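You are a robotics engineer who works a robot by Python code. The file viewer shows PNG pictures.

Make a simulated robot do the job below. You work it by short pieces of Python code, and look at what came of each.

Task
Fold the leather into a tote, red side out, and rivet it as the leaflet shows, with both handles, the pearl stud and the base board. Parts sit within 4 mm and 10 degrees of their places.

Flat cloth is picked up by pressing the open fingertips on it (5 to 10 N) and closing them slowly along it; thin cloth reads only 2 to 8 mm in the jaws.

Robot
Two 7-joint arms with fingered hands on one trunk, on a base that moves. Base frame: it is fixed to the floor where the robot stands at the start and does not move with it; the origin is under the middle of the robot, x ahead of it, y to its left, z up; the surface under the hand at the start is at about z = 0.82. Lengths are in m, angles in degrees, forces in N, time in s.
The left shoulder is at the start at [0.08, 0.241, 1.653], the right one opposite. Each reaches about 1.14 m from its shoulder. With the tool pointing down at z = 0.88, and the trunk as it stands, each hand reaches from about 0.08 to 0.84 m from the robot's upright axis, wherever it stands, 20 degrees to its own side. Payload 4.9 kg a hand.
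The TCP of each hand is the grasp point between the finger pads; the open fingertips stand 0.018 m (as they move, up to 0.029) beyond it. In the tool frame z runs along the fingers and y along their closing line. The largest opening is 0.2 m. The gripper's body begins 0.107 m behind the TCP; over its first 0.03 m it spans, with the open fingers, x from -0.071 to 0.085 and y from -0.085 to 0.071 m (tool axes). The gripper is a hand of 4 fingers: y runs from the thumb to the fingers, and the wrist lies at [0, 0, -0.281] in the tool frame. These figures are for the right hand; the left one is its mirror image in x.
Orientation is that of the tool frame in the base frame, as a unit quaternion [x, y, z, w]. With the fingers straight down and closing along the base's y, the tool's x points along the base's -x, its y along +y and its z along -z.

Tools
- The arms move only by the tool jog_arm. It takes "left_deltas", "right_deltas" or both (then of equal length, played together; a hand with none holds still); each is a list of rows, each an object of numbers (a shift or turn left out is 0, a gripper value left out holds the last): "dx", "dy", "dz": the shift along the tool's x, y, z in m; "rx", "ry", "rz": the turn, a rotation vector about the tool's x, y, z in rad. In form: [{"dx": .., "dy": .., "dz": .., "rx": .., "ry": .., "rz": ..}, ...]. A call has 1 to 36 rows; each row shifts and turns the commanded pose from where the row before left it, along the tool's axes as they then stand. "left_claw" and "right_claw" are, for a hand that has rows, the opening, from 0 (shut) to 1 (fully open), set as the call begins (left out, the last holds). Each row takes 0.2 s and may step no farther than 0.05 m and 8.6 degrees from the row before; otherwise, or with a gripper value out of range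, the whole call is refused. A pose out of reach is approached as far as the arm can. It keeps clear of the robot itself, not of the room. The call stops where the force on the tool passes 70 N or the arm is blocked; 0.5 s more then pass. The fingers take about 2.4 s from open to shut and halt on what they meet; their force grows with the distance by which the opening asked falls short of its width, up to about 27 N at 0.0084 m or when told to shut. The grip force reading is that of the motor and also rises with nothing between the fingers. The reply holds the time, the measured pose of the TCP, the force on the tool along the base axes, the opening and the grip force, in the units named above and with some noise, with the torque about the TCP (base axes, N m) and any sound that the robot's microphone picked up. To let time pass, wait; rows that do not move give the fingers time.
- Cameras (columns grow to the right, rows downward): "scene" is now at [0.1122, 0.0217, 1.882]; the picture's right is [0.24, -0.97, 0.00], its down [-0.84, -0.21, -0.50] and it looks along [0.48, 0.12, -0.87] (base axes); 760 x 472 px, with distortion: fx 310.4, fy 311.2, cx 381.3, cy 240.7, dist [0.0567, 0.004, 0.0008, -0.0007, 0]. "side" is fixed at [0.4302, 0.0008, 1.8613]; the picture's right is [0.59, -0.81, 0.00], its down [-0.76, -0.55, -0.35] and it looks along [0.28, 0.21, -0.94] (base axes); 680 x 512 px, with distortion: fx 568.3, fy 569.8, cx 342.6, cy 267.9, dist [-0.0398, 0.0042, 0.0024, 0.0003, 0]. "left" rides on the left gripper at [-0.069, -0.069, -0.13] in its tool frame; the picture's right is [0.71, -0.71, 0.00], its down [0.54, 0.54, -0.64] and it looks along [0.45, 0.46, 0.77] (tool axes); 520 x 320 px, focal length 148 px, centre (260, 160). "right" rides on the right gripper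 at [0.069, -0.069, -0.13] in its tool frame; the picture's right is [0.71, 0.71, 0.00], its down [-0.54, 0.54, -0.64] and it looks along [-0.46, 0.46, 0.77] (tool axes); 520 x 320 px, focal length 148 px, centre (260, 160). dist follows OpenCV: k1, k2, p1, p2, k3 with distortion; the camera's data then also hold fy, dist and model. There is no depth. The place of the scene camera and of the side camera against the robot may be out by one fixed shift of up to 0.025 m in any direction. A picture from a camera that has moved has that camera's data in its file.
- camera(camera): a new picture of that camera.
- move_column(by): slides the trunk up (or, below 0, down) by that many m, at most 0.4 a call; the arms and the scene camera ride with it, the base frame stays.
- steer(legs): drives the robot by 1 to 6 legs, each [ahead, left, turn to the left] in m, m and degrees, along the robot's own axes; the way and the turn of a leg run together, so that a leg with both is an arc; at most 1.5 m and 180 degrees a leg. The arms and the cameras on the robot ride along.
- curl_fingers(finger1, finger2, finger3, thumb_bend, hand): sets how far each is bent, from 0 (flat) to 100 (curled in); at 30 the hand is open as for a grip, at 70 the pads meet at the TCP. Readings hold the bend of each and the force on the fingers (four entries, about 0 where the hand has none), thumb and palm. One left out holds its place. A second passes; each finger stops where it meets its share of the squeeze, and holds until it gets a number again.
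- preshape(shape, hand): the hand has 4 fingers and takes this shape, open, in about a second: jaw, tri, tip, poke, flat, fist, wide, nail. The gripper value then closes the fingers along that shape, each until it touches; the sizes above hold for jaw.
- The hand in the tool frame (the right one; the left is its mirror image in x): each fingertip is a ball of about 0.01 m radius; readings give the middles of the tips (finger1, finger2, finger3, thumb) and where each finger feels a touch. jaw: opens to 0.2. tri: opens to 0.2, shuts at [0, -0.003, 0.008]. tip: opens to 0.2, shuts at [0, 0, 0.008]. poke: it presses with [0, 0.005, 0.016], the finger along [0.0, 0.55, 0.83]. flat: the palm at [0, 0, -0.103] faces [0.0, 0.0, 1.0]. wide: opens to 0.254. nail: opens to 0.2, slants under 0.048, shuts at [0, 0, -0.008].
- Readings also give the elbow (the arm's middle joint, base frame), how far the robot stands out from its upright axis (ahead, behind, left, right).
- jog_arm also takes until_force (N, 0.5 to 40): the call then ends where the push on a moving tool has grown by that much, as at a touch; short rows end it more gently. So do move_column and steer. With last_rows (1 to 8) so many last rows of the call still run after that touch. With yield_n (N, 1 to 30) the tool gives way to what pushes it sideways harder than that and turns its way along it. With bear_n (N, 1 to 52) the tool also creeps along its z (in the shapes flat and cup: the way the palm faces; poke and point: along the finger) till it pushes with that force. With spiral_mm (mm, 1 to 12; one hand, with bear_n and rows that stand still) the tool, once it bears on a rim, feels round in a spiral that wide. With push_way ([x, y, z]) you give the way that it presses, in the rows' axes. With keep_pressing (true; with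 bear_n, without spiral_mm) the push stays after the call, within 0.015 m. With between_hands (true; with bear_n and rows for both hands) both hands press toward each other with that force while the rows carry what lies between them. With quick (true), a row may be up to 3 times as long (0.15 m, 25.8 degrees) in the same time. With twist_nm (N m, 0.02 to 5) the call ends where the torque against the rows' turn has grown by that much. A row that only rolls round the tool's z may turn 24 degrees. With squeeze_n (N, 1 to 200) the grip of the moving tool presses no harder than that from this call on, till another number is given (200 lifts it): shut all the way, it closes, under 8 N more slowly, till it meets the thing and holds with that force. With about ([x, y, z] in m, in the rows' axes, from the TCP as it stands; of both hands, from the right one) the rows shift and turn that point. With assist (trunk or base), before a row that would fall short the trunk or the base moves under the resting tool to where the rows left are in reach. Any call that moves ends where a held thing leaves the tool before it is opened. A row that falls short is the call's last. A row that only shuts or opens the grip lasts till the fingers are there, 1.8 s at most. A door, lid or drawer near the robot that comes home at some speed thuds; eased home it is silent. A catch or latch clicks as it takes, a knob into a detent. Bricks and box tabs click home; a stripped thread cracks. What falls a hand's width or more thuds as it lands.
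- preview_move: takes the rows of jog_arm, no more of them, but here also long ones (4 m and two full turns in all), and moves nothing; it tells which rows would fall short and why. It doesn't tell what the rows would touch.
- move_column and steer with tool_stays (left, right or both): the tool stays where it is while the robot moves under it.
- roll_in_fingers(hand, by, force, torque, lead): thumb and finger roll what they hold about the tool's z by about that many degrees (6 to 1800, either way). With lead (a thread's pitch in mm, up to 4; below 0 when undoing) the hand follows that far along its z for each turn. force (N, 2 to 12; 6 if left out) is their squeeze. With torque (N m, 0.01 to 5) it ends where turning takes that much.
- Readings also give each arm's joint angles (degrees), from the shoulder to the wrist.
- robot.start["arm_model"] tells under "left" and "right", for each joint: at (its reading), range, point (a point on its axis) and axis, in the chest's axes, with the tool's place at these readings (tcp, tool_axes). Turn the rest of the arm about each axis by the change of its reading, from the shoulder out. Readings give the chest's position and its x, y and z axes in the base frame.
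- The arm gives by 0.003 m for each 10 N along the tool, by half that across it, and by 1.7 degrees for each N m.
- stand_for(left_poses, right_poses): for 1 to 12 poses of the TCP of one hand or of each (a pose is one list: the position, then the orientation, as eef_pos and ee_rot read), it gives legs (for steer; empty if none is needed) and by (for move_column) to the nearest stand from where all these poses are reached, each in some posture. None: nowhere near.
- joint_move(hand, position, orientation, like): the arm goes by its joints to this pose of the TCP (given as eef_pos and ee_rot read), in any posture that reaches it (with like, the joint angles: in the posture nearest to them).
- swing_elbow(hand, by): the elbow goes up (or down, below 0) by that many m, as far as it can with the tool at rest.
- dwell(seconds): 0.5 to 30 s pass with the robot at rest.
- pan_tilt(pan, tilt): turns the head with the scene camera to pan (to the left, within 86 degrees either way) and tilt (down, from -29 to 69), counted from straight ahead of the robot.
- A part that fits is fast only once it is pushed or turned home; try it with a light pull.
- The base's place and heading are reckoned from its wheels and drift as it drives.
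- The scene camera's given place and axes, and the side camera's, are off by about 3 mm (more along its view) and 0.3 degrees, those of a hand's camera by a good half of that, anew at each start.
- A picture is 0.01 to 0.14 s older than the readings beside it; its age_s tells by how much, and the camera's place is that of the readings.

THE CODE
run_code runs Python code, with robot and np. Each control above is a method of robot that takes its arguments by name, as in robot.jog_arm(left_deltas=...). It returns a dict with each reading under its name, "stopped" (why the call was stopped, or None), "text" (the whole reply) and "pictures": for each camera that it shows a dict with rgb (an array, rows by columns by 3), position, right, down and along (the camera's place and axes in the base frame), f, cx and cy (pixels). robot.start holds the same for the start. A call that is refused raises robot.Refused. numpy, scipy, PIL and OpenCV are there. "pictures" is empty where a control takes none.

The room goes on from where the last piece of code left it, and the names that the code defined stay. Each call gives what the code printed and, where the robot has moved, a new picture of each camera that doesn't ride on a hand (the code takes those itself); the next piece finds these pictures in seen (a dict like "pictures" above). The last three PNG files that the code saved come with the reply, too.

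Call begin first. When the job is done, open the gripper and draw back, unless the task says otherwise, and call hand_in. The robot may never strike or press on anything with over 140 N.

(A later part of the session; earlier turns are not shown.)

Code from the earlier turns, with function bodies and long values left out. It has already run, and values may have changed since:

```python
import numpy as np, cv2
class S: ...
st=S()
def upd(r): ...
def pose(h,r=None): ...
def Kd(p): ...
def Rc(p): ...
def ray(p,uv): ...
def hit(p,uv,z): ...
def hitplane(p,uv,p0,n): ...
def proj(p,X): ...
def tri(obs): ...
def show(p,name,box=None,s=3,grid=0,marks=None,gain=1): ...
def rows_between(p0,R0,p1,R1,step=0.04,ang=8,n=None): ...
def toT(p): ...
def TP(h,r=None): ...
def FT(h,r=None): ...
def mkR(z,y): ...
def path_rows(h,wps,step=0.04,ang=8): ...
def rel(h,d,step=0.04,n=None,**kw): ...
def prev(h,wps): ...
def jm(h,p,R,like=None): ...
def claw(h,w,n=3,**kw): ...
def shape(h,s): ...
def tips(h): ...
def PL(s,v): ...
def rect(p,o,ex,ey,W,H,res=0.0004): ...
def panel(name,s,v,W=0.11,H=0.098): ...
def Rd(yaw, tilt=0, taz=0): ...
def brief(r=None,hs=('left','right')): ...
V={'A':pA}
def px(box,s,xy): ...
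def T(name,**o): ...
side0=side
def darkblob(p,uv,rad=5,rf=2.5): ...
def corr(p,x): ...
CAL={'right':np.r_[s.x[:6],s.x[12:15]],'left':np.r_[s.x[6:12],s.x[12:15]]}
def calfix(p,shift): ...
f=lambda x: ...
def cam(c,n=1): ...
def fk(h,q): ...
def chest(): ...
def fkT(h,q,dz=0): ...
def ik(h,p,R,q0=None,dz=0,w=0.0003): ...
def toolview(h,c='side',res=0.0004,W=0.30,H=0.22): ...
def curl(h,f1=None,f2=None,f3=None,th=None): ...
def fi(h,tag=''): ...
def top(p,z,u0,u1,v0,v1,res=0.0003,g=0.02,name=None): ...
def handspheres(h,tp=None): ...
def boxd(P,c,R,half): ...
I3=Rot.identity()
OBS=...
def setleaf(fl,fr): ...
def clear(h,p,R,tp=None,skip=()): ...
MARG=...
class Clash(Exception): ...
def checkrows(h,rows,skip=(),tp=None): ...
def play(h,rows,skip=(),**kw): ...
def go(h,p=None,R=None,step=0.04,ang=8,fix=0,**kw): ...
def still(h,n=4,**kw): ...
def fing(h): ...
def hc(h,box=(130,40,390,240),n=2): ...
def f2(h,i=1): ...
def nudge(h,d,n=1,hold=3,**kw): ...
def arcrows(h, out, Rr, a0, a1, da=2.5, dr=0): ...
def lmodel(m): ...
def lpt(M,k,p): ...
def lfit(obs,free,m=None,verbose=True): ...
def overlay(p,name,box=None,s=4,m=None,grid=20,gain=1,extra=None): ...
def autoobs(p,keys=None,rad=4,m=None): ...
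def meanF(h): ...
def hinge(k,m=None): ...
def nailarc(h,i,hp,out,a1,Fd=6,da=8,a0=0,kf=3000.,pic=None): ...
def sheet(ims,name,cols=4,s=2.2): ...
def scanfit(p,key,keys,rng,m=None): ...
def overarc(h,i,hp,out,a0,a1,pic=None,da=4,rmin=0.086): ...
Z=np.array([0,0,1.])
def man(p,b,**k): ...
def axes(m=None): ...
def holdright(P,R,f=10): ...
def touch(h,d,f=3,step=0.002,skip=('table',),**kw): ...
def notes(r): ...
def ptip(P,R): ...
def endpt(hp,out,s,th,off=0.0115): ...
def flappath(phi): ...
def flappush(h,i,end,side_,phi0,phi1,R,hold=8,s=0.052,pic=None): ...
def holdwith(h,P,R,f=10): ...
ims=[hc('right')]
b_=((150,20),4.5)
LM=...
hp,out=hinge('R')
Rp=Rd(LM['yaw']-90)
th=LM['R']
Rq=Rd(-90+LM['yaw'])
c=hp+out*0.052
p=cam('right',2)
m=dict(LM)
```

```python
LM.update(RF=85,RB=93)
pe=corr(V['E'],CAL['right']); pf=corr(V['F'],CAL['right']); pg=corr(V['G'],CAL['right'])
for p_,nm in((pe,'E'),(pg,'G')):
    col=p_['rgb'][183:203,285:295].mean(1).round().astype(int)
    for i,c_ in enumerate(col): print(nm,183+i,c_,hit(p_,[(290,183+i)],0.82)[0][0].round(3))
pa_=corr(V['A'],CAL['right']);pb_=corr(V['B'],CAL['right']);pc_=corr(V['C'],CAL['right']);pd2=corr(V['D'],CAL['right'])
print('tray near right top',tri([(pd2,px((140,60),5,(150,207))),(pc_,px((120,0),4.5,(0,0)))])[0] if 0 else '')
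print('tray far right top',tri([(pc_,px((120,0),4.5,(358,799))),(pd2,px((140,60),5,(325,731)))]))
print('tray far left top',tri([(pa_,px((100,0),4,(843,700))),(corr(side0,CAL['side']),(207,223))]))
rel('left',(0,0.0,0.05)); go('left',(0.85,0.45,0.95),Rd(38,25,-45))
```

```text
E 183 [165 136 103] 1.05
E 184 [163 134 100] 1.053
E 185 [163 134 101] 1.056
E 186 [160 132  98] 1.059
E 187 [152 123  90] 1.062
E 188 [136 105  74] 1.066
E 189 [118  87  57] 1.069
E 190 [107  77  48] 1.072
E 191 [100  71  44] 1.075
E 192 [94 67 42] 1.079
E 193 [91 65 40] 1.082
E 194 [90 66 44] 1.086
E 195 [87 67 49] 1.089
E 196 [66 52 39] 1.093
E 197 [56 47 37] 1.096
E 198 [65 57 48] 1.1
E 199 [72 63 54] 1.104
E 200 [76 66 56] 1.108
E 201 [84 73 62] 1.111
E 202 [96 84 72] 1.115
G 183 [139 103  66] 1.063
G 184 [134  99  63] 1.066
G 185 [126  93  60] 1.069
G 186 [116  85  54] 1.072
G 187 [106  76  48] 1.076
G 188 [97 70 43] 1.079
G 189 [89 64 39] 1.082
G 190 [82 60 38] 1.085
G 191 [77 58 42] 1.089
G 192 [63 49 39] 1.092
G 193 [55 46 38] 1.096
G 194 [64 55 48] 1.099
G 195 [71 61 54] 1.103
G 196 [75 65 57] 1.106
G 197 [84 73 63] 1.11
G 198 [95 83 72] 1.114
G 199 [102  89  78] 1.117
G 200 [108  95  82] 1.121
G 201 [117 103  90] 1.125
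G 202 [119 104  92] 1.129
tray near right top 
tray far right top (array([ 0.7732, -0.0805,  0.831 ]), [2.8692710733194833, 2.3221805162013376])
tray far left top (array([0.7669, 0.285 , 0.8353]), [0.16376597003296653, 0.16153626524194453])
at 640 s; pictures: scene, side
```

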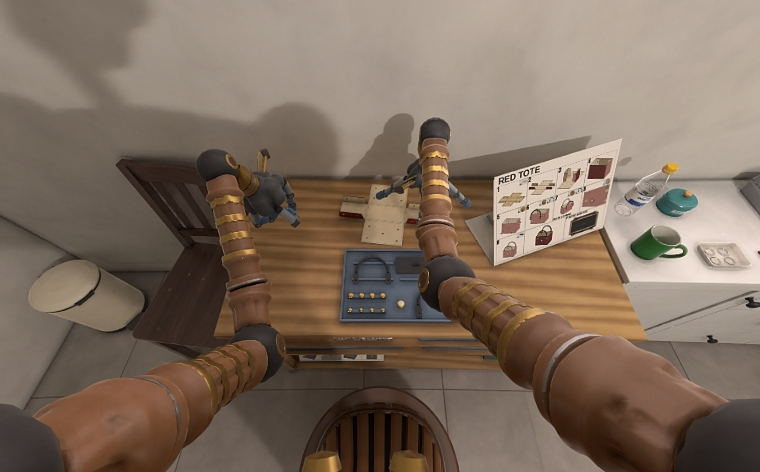

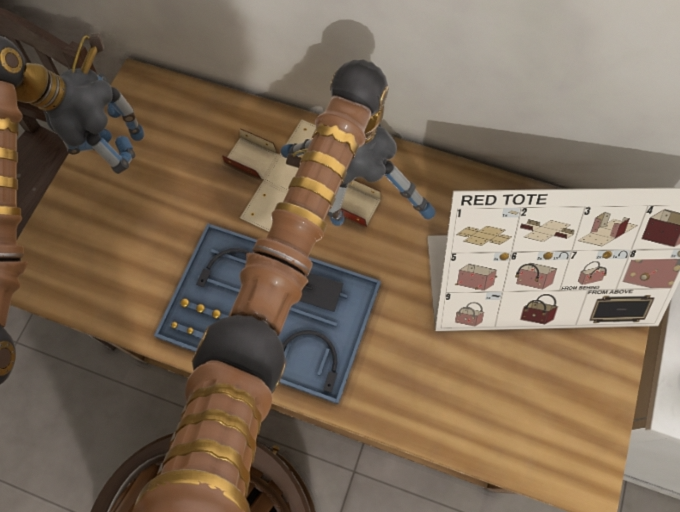

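```python
def drag(h,c0,yaw0,c1,yaw1,base=-90,f=8,off=(0,0)):
    R0=Rd(base+yaw0); R1=Rd(base+yaw1)
    go(h,[c0[0],c0[1],TP(h)[0][2]],R0); go(h,[c0[0],c0[1],0.852],R0,fix=1)
    touch(h,(0,0,-0.018),3,0.002); still(h,5,bear_n=f); fing(h)
    p0,Rm=TP(h)
    r=play(h,rows_between(p0,Rm,np.array([c1[0],c1[1],p0[2]]),Rm*(R0.inv()*R1),step=0.003,ang=1.5)+[dict(dx=0)]*2,bear_n=f,skip=('table','wall')); fing(h)
    rel(h,(0,0,0.05),step=0.02)
go('right',(0.92,0.12,0.92),Rd(-96.8)); shape('right','jaw'); shape('right','jaw')
drag('right',(LM['u'],LM['v']),LM['yaw'],(0.962,0.14),0)
go('right',(0.92,0.14,0.91),Rd(-45))
p=cam('right',2); m=dict(LM); m.update(u=0.962,v=0.14,yaw=0); overlay(p,'a',(120,20,400,220),4.5,m=m)
```

```text
>>stopped in row 10 (right hand): touch
  ff [2.9, 0.6, 2.7, 0.0, 1.2, 0.0] w 0.1988 gf 0.1 meanF [-0.3  0.2  6.5] p [0.9258 0.1483 0.8382] tips [[1.0359, 0.1349, 0.8309], [0.8164, 0.1613, 0.8303]] touch [[0.9385, 0.2576, 0.8216], [1.0356, 0.1343, 0.8228], [0.9127, 0.039, 0.8212], [0.8162, 0.1614, 0.8219]]
  >>right hand out of reach, approached as far as the arm can: row 12 (row 12: the arm is stretched; short by 0.001 m and 0.0 degrees)
  ff [2.4, 1.1, 4.7, 0.1, 1.9, 0.0] w 0.1988 gf 0.2 meanF [-4.1  1.2  8.1] p [0.9588 0.1407 0.8381] tips [[1.0695, 0.1389, 0.8308], [0.8505, 0.1427, 0.8297]] touch [[0.9612, 0.2505, 0.8221], [1.0696, 0.1399, 0.8221], [0.9601, 0.0269, 0.823], [0.85, 0.1428, 0.823]]
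at 655 s; pictures: scene, side, a.png
```

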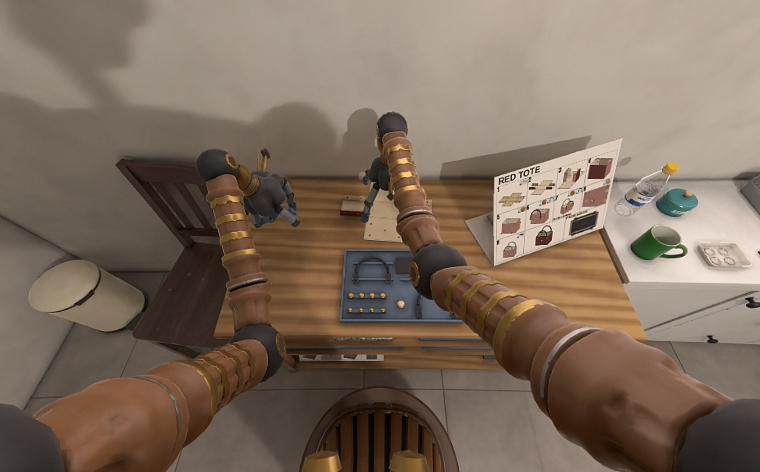

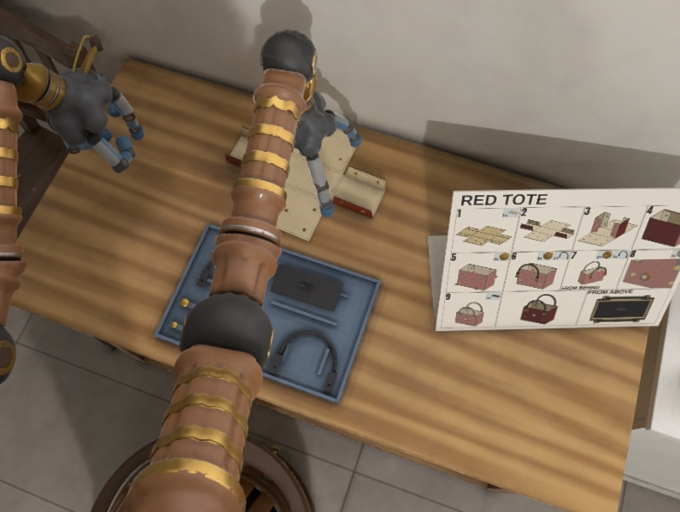

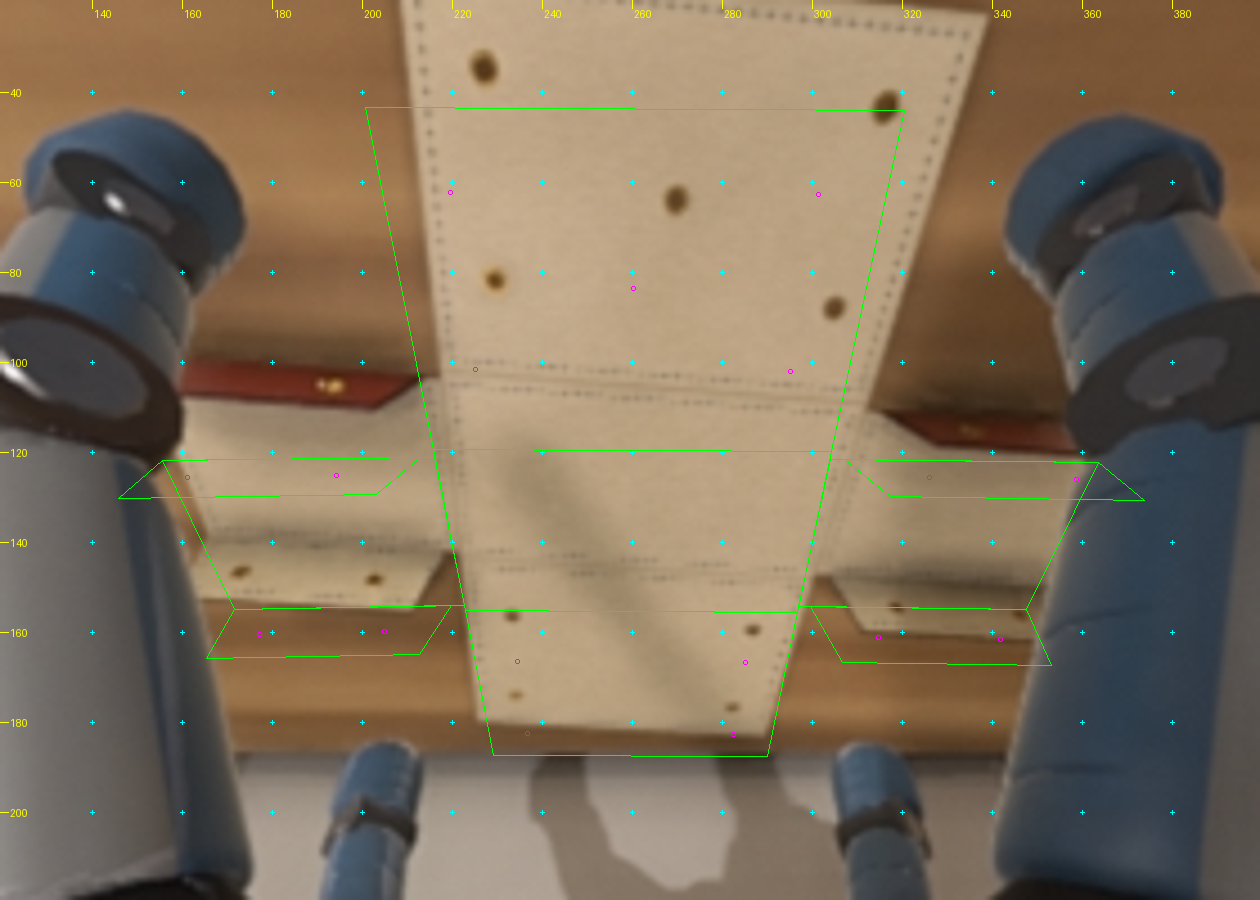

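```python
LM=lfit(man(p,((120,20),4.5),F_UR=(484,67),F_UL=(885,107),F_C=(676,200),F_LR=(495,280),F_LL=(834,308),B_LR=(512,616),B_LL=(753,630),B_UR=(515,695),B_UL=(732,707),RB_L=(374,579),RB_U=(240,571),LB_L=(895,607)),['u','v','yaw','RB','LB'])
r=upd(robot.move_column(by=-0.05,tool_stays='both')); notes(r)
o,a,b=axes(); Rj=Rd(LM['yaw'])
c=o-a*0.060
go('right',[c[0],c[1],0.90],Rj,fix=1); go('right',[c[0],c[1],0.855],Rj,fix=1,step=0.02); print(clear('right',*TP('right')))
go('right',[0.962-0.041,c[1]-0.003,0.855],Rd(0),step=0.002,ang=0.4,until_force=4); still('right',3); fing('right')
p=cam('right',1); show(p,'b',s=2)
rel('right',(-0.015,0,0),step=0.003); rel('right',(0,0,0.055))
go('right',(0.93,0.14,0.91),Rd(-45))
p=cam('right',2); m=dict(LM); m.update(u=0.96,yaw=0); overlay(p,'a',(120,20,400,220),4.5,m=m)
```

```text
{'u': 0.9391, 'v': 0.1452, 'yaw': -4.1, 'RB': 81.2, 'LB': 84.5} err [0.5 0.3 0.3 0.2 0.3 0.2 0.4 0.2 0.1 0.4 0.3 0.1]
Traceback (most recent call last):
  File "code69", line 6, in <module>
    go('right',[c[0],c[1],0.90],Rj,fix=1); go('right',[c[0],c[1],0.855],Rj,fix=1,step=0.02); print(clear('right',*TP('right')))
                                           ~~^^^^^^^^^^^^^^^^^^^^^^^^^^^^^^^^^^^^^^^^^^^^^^
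Clash: right row 2/3: tray -0.0028 at [0.8795 0.1497 0.8704]
at 659 s; pictures: scene, side
```

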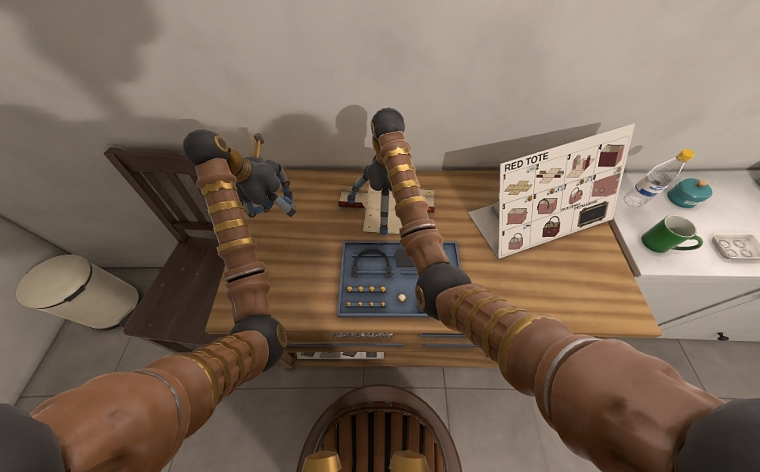

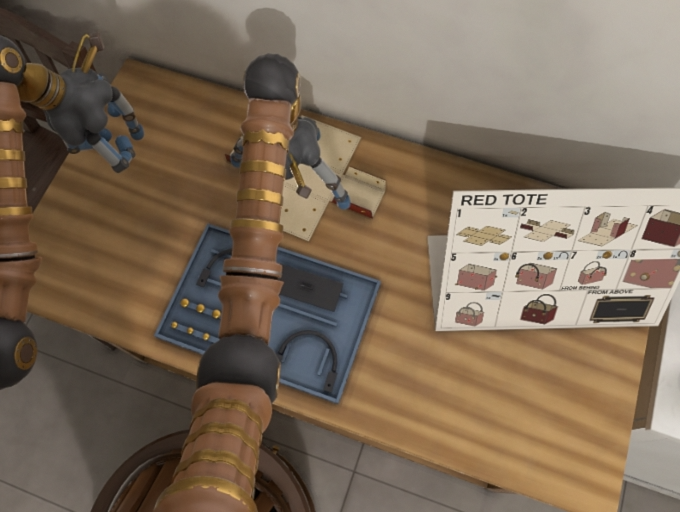

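```python
OBS['tray']=((0.646,0.106,0.828),I3,(0.123,0.181,0.008)); OBS['trayin']=((0.642,0.106,0.835),I3,(0.10,0.165,0.013)); MARG['trayin']=0.0
go('right',[c[0],c[1],0.857],Rj,fix=1,step=0.02); print(clear('right',*TP('right')))
go('right',[0.962-0.041,c[1]-0.003,0.857],Rd(0),step=0.002,ang=0.4,until_force=4); still('right',3); fing('right')
p=cam('right',1); show(p,'b',s=2)
rel('right',(-0.015,0,0),step=0.003); rel('right',(0,0,0.055))
go('right',(0.93,0.14,0.91),Rd(-45))
p=cam('right',2); m=dict(LM); m.update(u=0.96,yaw=0); overlay(p,'a',(120,20,400,220),4.5,m=m)
```

```text
{'wall': 0.0958339987422197, 'table': 0.01818616160949741, 'tray': 0.0028124952767098633, 'chairback': 0.38023459315687963, 'cabinet': 0.6481571790133039, 'leaflet': 0.21626122744769224, 'leafbase': 0.16490290896826248, 'trayin': 0.01605894045975159, 'other': 0.18062563715119612}
  ff [0.0, 0.2, 0.1, 0.0, 0.3, 0.0] w 0.1999 gf 0.1 meanF [-0.8 -0.1 -0.1] p [0.9223 0.146  0.8564] tips [[0.9228, 0.2546, 0.8482], [0.9214, 0.0348, 0.8489]] touch [None, None, None, [0.9306, 0.0358, 0.8459]]
at 670 s; pictures: scene, side, b.png, a.png
```

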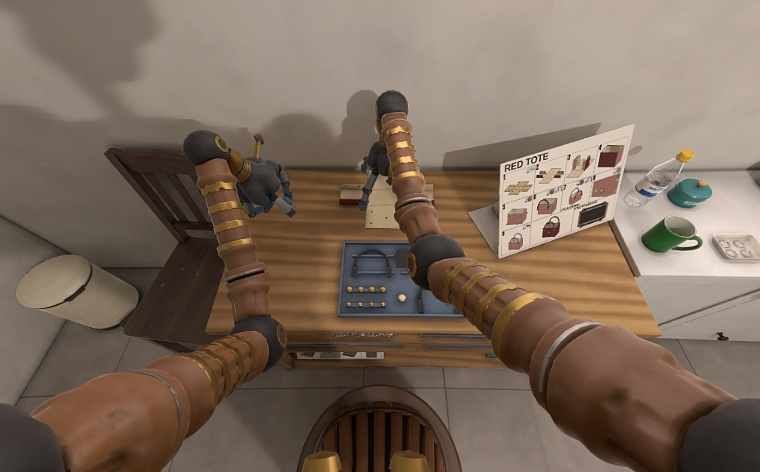

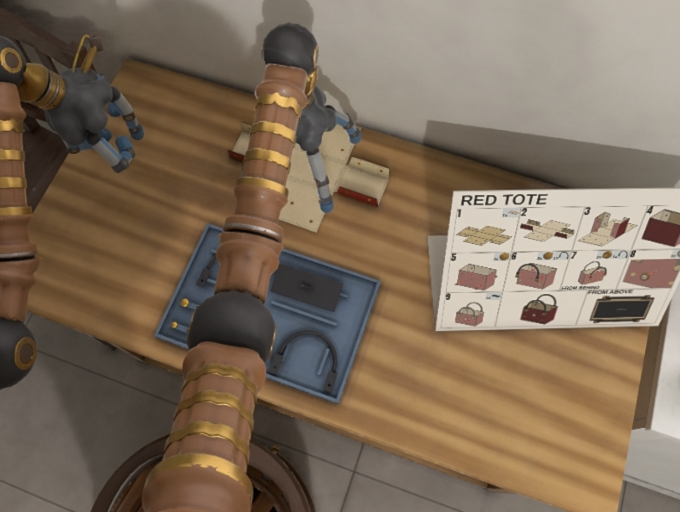

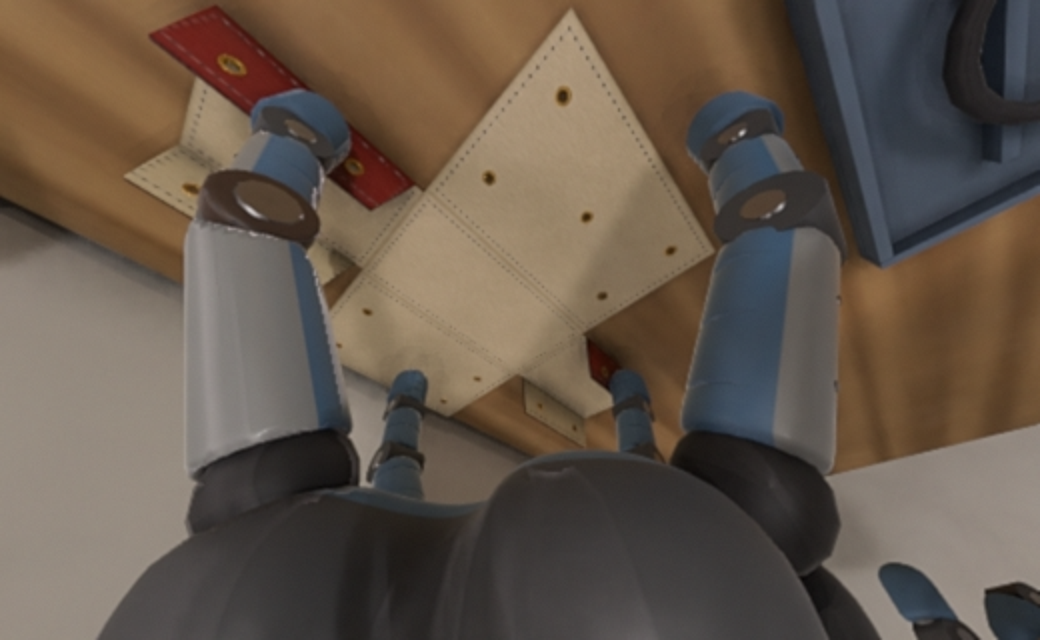

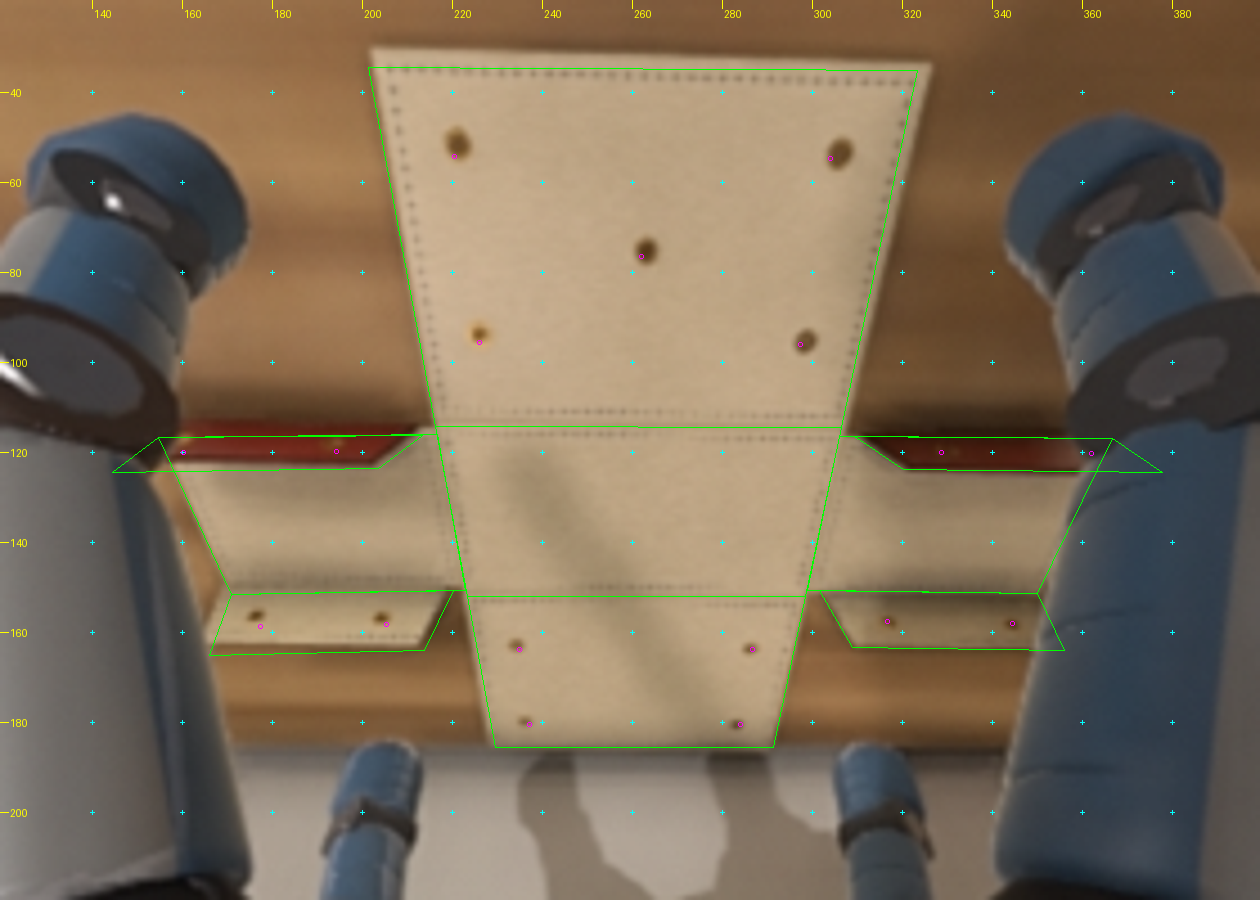

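```python
LM=lfit(autoobs(p,['F_UR','F_UL','F_C','F_LR','F_LL','B_LR','B_LL','B_UR','B_UL','RB_L','RB_U','LB_L','LB_U'],m=m),['u','v','yaw','RB','LB'],m=m)
go('right',(0.87,0.14,0.91),Rd(-90)); shape('right','nail'); claw('right',0.02,n=12)
hp,out=hinge('F'); Rn=Rd(-90+LM['yaw'],7,0)
c=hp+out*(0.094+0.0075+0.008-0.02)
go('right',np.r_[c[:2],0.834],Rn,fix=1); print(clear('right',*TP('right')))
r=touch('right',(0,0,-0.016),2,0.001); r=still('right',4,bear_n=2); fing('right')
r=touch('right',-out*0.028,5,0.001); still('right',3); fing('right')
p=cam('right',2); overlay(p,'a',(140,40,400,230),4)
```

```text
{'u': 0.9583, 'v': 0.1454, 'yaw': -0.9, 'RB': 84.5, 'LB': 89.8} err [0.5 0.5 0.3 0.4 0.3 0.2 0.2 0.5 0.6 0.5]
{'wall': 0.18374510579131975, 'table': 0.009983451963168003, 'tray': 0.008047810409494843, 'chairback': 0.3538221999210615, 'cabinet': 0.6099370938893421, 'leaflet': 0.19253019165107768, 'leafbase': 0.14116377303220934, 'trayin': 0.018412748517162656, 'other': 0.150528600987985}
Traceback (most recent call last):
  File "code71", line 7, in <module>
    r=touch('right',(0,0,-0.016),2,0.001); r=still('right',4,bear_n=2); fing('right')
  File "code54", line 3, in touch
    return rel(h,d,step=step,until_force=f,skip=skip,**kw)
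Clash: right row 16/17: tray -0.0004 at [0.8325 0.146  0.8204]
at 680 s; pictures: scene, side
```

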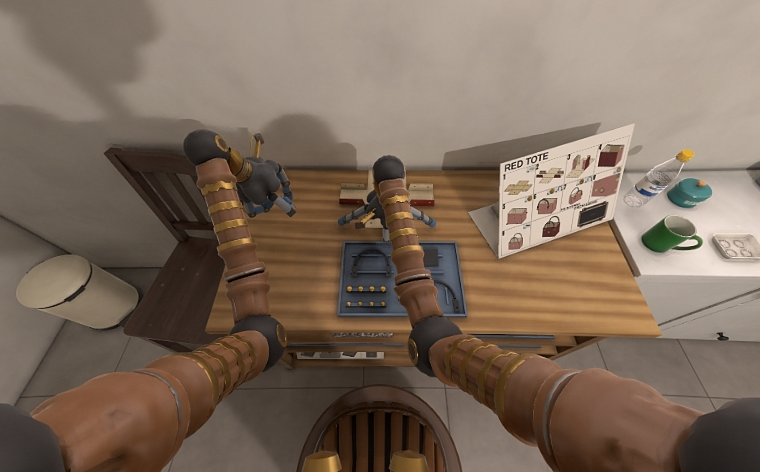

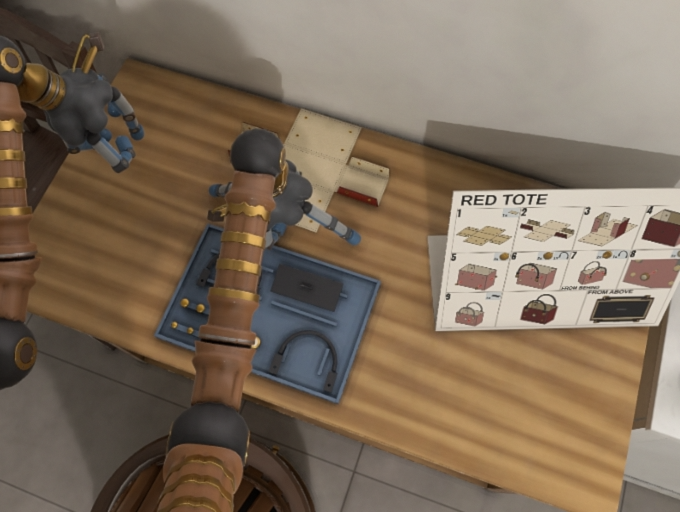

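```python
nudge('right',(0.003,0,0),hold=1)
r=touch('right',(0,0,-0.013),2,0.001); r=still('right',4,bear_n=2); fing('right')
r=touch('right',-out*0.026,5,0.001); still('right',3); fing('right')
p=cam('right',2); overlay(p,'a',(140,40,400,230),4)
```

```text
ff [0.1, 0.0, 0.0, 0.0, 3.1, 0.0] w 0.0194 gf 0.1 meanF [-0.5 -0.2  2.5] p [0.835  0.1479 0.8237] tips [[0.8539, 0.1476, 0.8343], [0.8147, 0.1488, 0.8295]] touch [None, None, None, [0.8157, 0.1486, 0.8198]]
  >>stopped in row 17 (right hand): touch
  ff [0.0, 0.0, 0.0, 0.0, 5.9, 0.1] w 0.0204 gf 0.1 meanF [-3.1  0.7  2.3] p [0.8466 0.1467 0.8237] tips [[0.8657, 0.1465, 0.8341], [0.8259, 0.147, 0.8295]] touch [None, None, None, [0.8301, 0.1475, 0.8193]]
at 689 s; pictures: scene, side, a.png
```

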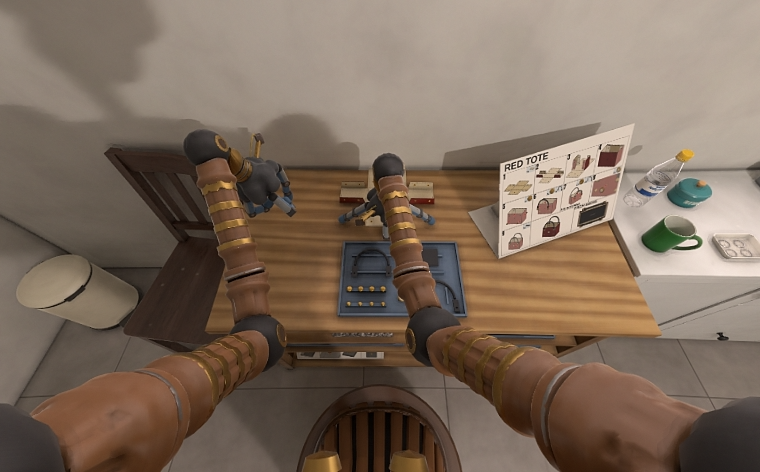

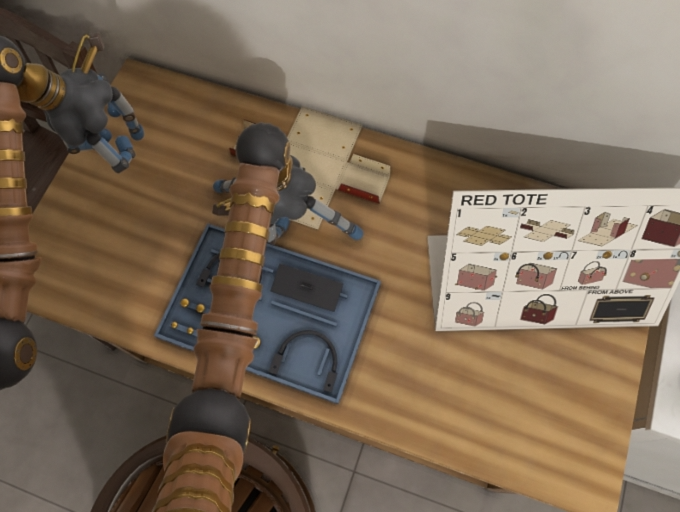

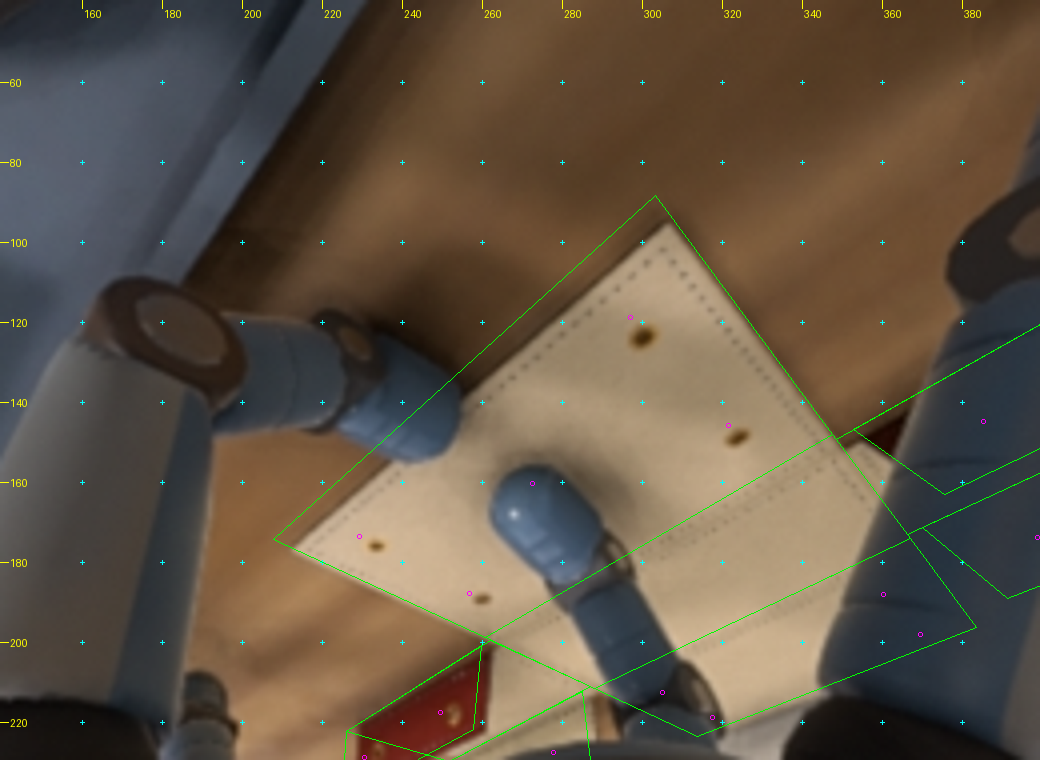

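```python
LM=lfit(man(p,((140,40),4),F_UL=(643,337),F_LL=(737,438),F_UR=(376,546),F_LR=(482,599)),['u','v','yaw'])
hp,out=hinge('F')
nudge('right',-out*0.001+Z*0.0012)
a_=nailarc('right',3,hp,out,90,da=10)
if a_>=89:
    ims=[]; overarc('right',3,hp,out,92,112,pic=ims); still('right',8); sheet(ims,'b',3,2.5)
print(clear('right',*TP('right')))
```

```text
{'u': 0.9648, 'v': 0.1451, 'yaw': -0.7} err [0.1 0.2 0.2 0.4]
a 10 meas 9.5 r 0.0931 Fa 6.2 Fn -0.5 ff [0.0, 0.1, 0.0, 0.1, 6.4, 0.1]
a 20 meas 19.5 r 0.0940 Fa 7.0 Fn -0.5 ff [0.0, 0.1, 0.1, 0.0, 6.6, 0.0]
a 30 meas 29.5 r 0.0928 Fa 4.7 Fn -0.5 ff [0.1, 0.0, 0.0, 0.0, 4.5, 0.0]
a 40 meas 40.3 r 0.0912 Fa 0.1 Fn -0.4 ff [0.0, 0.0, 0.0, 0.0, 0.0, 0.1]
lost?
{'wall': 0.14423384921365134, 'table': 0.059246433644785025, 'tray': 0.07169033564698134, 'chairback': 0.3484612449016305, 'cabinet': 0.6102134699057343, 'leaflet': 0.1873113317359007, 'leafbase': 0.14464640416913688, 'trayin': 0.08144080520895584, 'other': 0.14068216950513582}
at 696 s; pictures: scene, side
```

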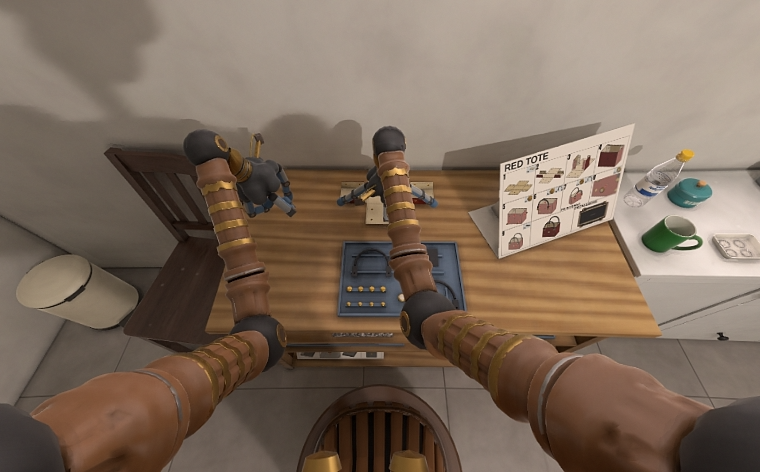

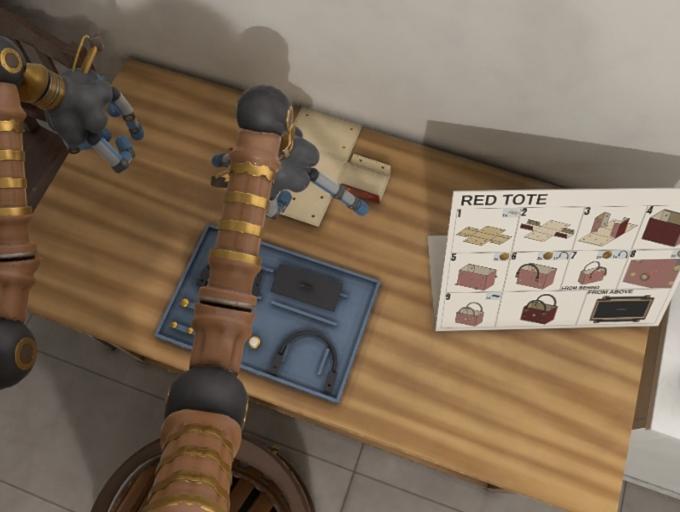

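```python
rel('right',(-0.03,0,0.01)); still('right',5)
p=cam('right',2); overlay(p,'a',(140,20,400,210),4)
```

```text
at 698 s; pictures: scene, side, a.png
```

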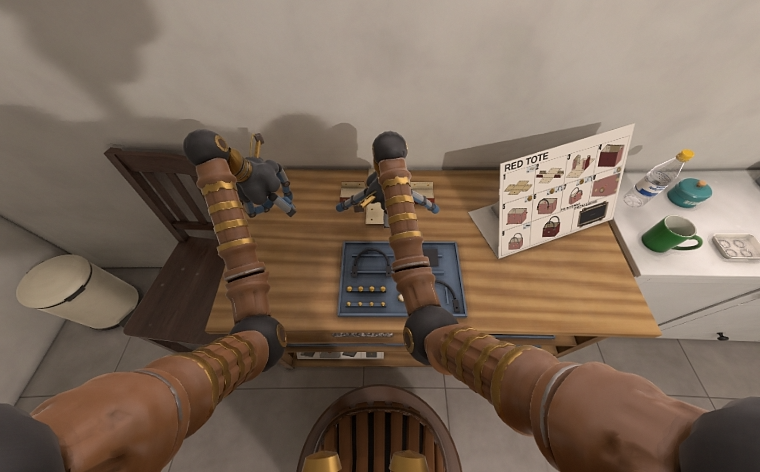

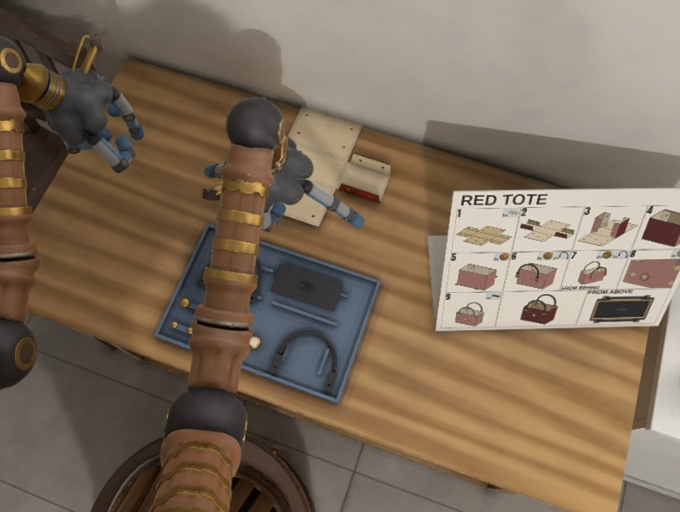

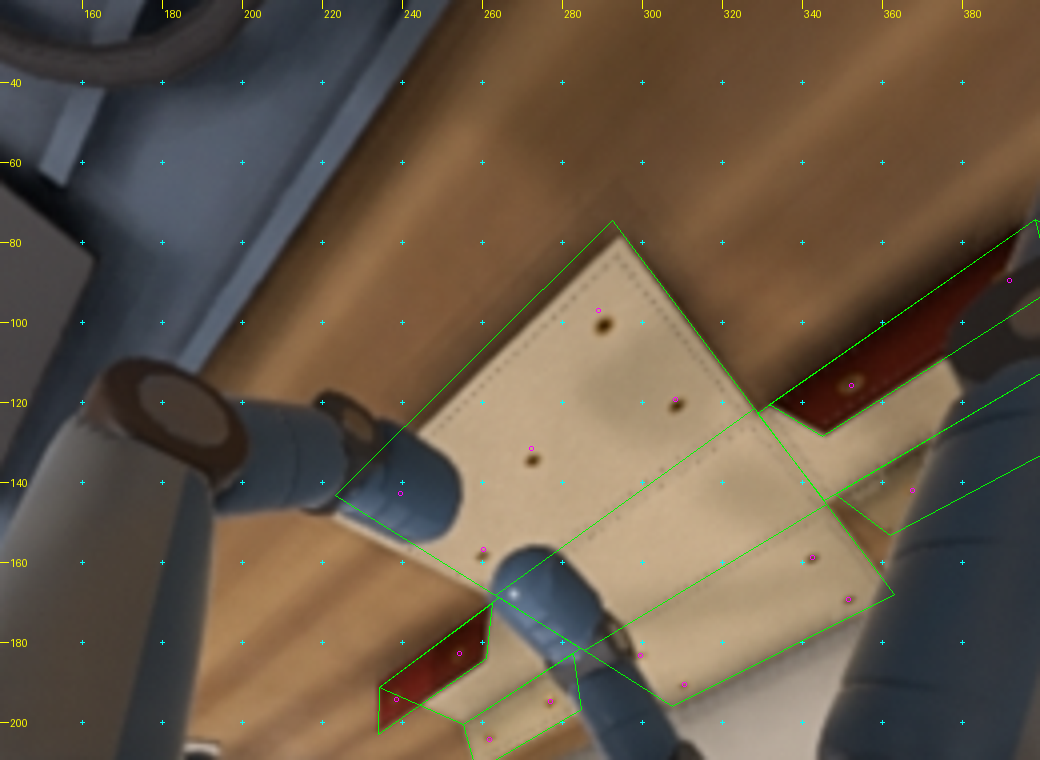

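```python
LM['F']=9; LM=lfit(man(p,((140,20),4),F_UL=(604,325),F_LL=(677,405),F_C=(532,460),F_LR=(483,556),B_LL=(812,558),B_UL=(849,600)),['u','v','yaw','F'])
hp,out=hinge('F')
rel('right',(0,0,0.02)); shape('right','poke'); shape('right','poke')
Rp=Rd(-90+LM['yaw']); fi('right')
def panelC(th):
    t=np.radians(th); d=np.array([np.cos(t),np.sin(t)]); n=np.array([np.sin(t),-np.cos(t)])
    A=0.0935*d+0.0015*n+0.0094*np.array([0.94,-0.34]); Bf=0.087*d+0.0115*n
    k=np.clip((th-45)/25,0,1); return A*(1-k)+Bf*k
def panelpush(h,hp,out,ths,R,i=3,step=0.005,hold=3,**kw):
    off=R.apply(np.array(st.r[h+'_fingertips'][i]))
    return play(h,path_rows(h,[(hp+out*panelC(t)[0]+Z*panelC(t)[1]-off,R) for t in ths],step=step)+[dict(dx=0)]*hold,**kw)
def panelstart(h,hp,out,th,R,i=3,back=0.012):
    off=R.apply(np.array(st.r[h+'_fingertips'][i])); C=panelC(th); P=hp+out*(C[0]+back)+Z*C[1]-off
    go(h,np.r_[P[:2],TP(h)[0][2]],R); go(h,P,R,fix=1,step=0.02)
th0=LM['F']+0.5
panelstart('right',hp,out,th0,Rp)
touch('right',-out*0.016,1.5,0.001); still('right',3); f2('right',3)
ims=[]
for ths in ([14,20,25],[30,35,40,45],[50,55,60,65,70]):
    panelpush('right',hp,out,ths,Rp); f2('right',3); ims.append(hc('right',(150,40,400,230),1))
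sheet(ims,'a',3,2.4)
```

```text
{'u': 0.9648, 'v': 0.1446, 'yaw': -0.4, 'F': 6.9} err [0.1 0.1 0.3 0.1 0.1 0.2]
 [[0.0335, 0.0001, -0.0383], [0.0002, 0.0343, -0.0387], [-0.035, -0.0006, -0.0389], [0.0, 0.0003, 0.0085]] [75.0, 75.0, 75.0, 79.0] 0.0 0.2 [0.1, 0.0, 0.1, 0.0, 0.0, 0.0] poke
  >>stopped in row 1 (right hand): touch
  tip [0.8145 0.1457 0.8311] touch-tip [  0.5   2.5 -10.8] ff [0.1, 0.0, 0.0, 0.0, 4.2, 0.0] F [0.4 0.4 3.6] w 0.0
  tip [0.8344 0.1457 0.855 ] touch-tip None ff [0.0, 0.0, 0.0, 0.0, 0.0, 0.0] F [ 0.  -0.1  0.2] w 0.0
  tip [0.8527 0.1449 0.8838] touch-tip None ff [0.1, 0.0, 0.1, 0.0, 0.0, 0.0] F [ 0.1 -0.1 -0.3] w 0.0
  tip [0.888  0.1462 0.9005] touch-tip None ff [0.0, 0.0, 0.0, 0.1, 0.0, 0.0] F [0.2 0.1 0.1] w 0.0
at 713 s; pictures: scene, side, a.png
```

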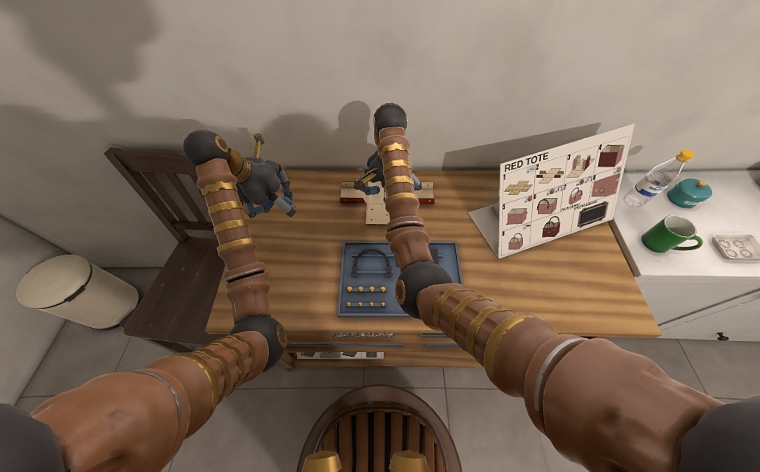

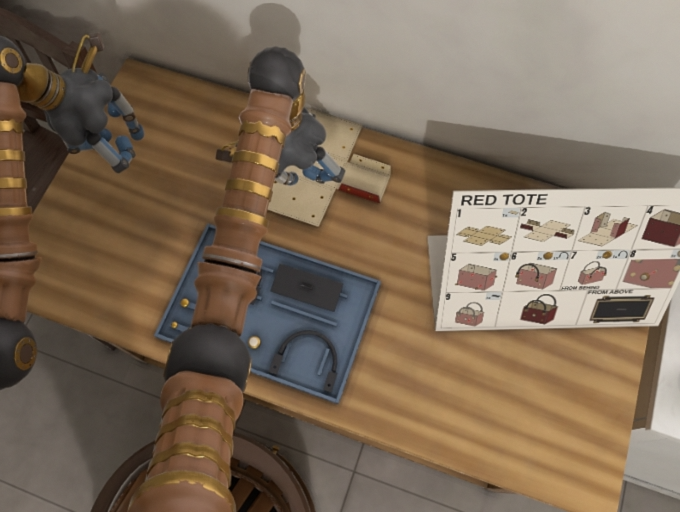

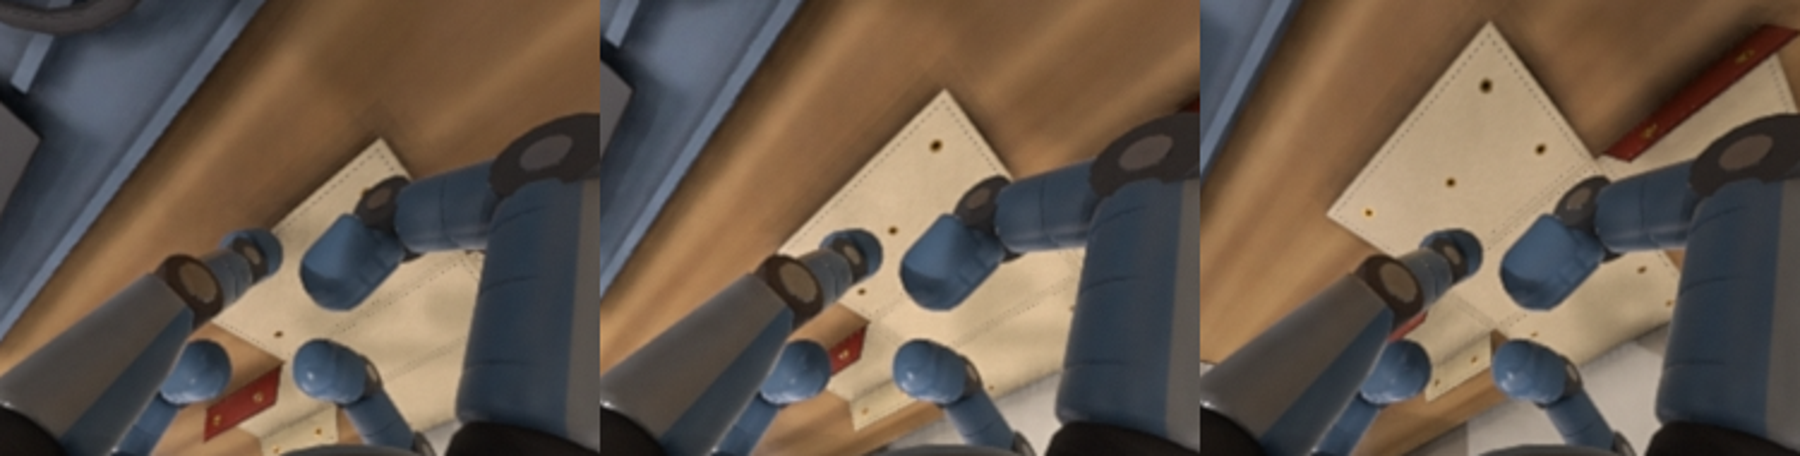

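```python
def tipgo(h,i,P,R,**kw): return go(h,np.array(P)-R.apply(np.array(st.r[h+'_fingertips'][i])),R,**kw)
P=hp+out*0.114; tipgo('right',3,np.r_[P[:2],0.89],Rp); tipgo('right',3,np.r_[P[:2],0.8338],Rp,fix=2,step=0.02); still('right',3); f2('right',3)
touch('right',-out*0.018,3,0.001); still('right',3); f2('right',3)
def edgearc(h,i,hp,out,a0,a1,Fd=2.5,da=7,rr=0.0935):
    a=a0
    while a<a1-0.5:
        d=out*np.cos(np.radians(a))+Z*np.sin(np.radians(a)); Fa=st.r[h+'_finger forces'][i if i<3 else 4]
        dr=float(np.clip((Fa-Fd)/2500,-0.001,0.002)); b=min(a1,a+da)
        play(h,arcrows(h,out,rr,a,b,dr=dr)+[dict(dx=0)]*3); a=b; print('a',a,end=' '); f2(h,i)
        if st.r[h+'_finger forces'][i if i<3 else 4]<0.15 and a>a0+da: print('lost?'); break
    return a
a_=edgearc('right',3,hp,out,7,49)
show(hc('right',(150,40,400,230),1),'a',s=3)
```

```text
tip [0.8159 0.1454 0.833 ] touch-tip None ff [0.1, 0.1, 0.0, 0.1, 0.1, 0.0] F [ 0.2 -0.2 -0. ] w 0.0
  >>stopped in row 18 (right hand): touch
  tip [0.828  0.1446 0.8346] touch-tip [ 7.8 -0.3 -2.8] ff [0.0, 0.0, 0.0, 0.1, 4.4, 0.1] F [-4.7 -0.6  0.3] w 0.0
a 14   tip [0.8314 0.1461 0.8452] touch-tip [ 6.3 -1.6 -1.4] ff [0.0, 0.0, 0.0, 0.0, 3.6, 0.0] F [-3.7 -0.7  0.7] w 0.0
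a 21   tip [0.8339 0.1458 0.8564] touch-tip [ 7.7  0.  -3.4] ff [0.0, 0.0, 0.1, 0.0, 1.9, 0.0] F [-2.6 -0.8  0.7] w 0.0
a 28   tip [0.8385 0.1445 0.8674] touch-tip [ 7.2  0.5 -4.1] ff [0.0, 0.0, 0.0, 0.1, 2.7, 0.1] F [-2.9 -0.5  1. ] w 0.0
a 35   tip [0.8446 0.1444 0.8772] touch-tip [ 6.1  1.  -4.6] ff [0.0, 0.1, 0.1, 0.0, 4.9, 0.0] F [-4.  -0.1  2. ] w 0.0
a 42   tip [0.8504 0.1458 0.8873] touch-tip [ 7.7  1.1 -4.3] ff [0.0, 0.1, 0.0, 0.0, 1.8, 0.0] F [-2.   0.1  1.2] w 0.0
a 49   tip [0.8596 0.1451 0.8946] touch-tip [ 6.7  0.6 -4. ] ff [0.0, 0.0, 0.1, 0.0, 2.2, 0.1] F [-2.3  0.1  1.7] w 0.0
at 731 s; pictures: scene, side, a.png
```

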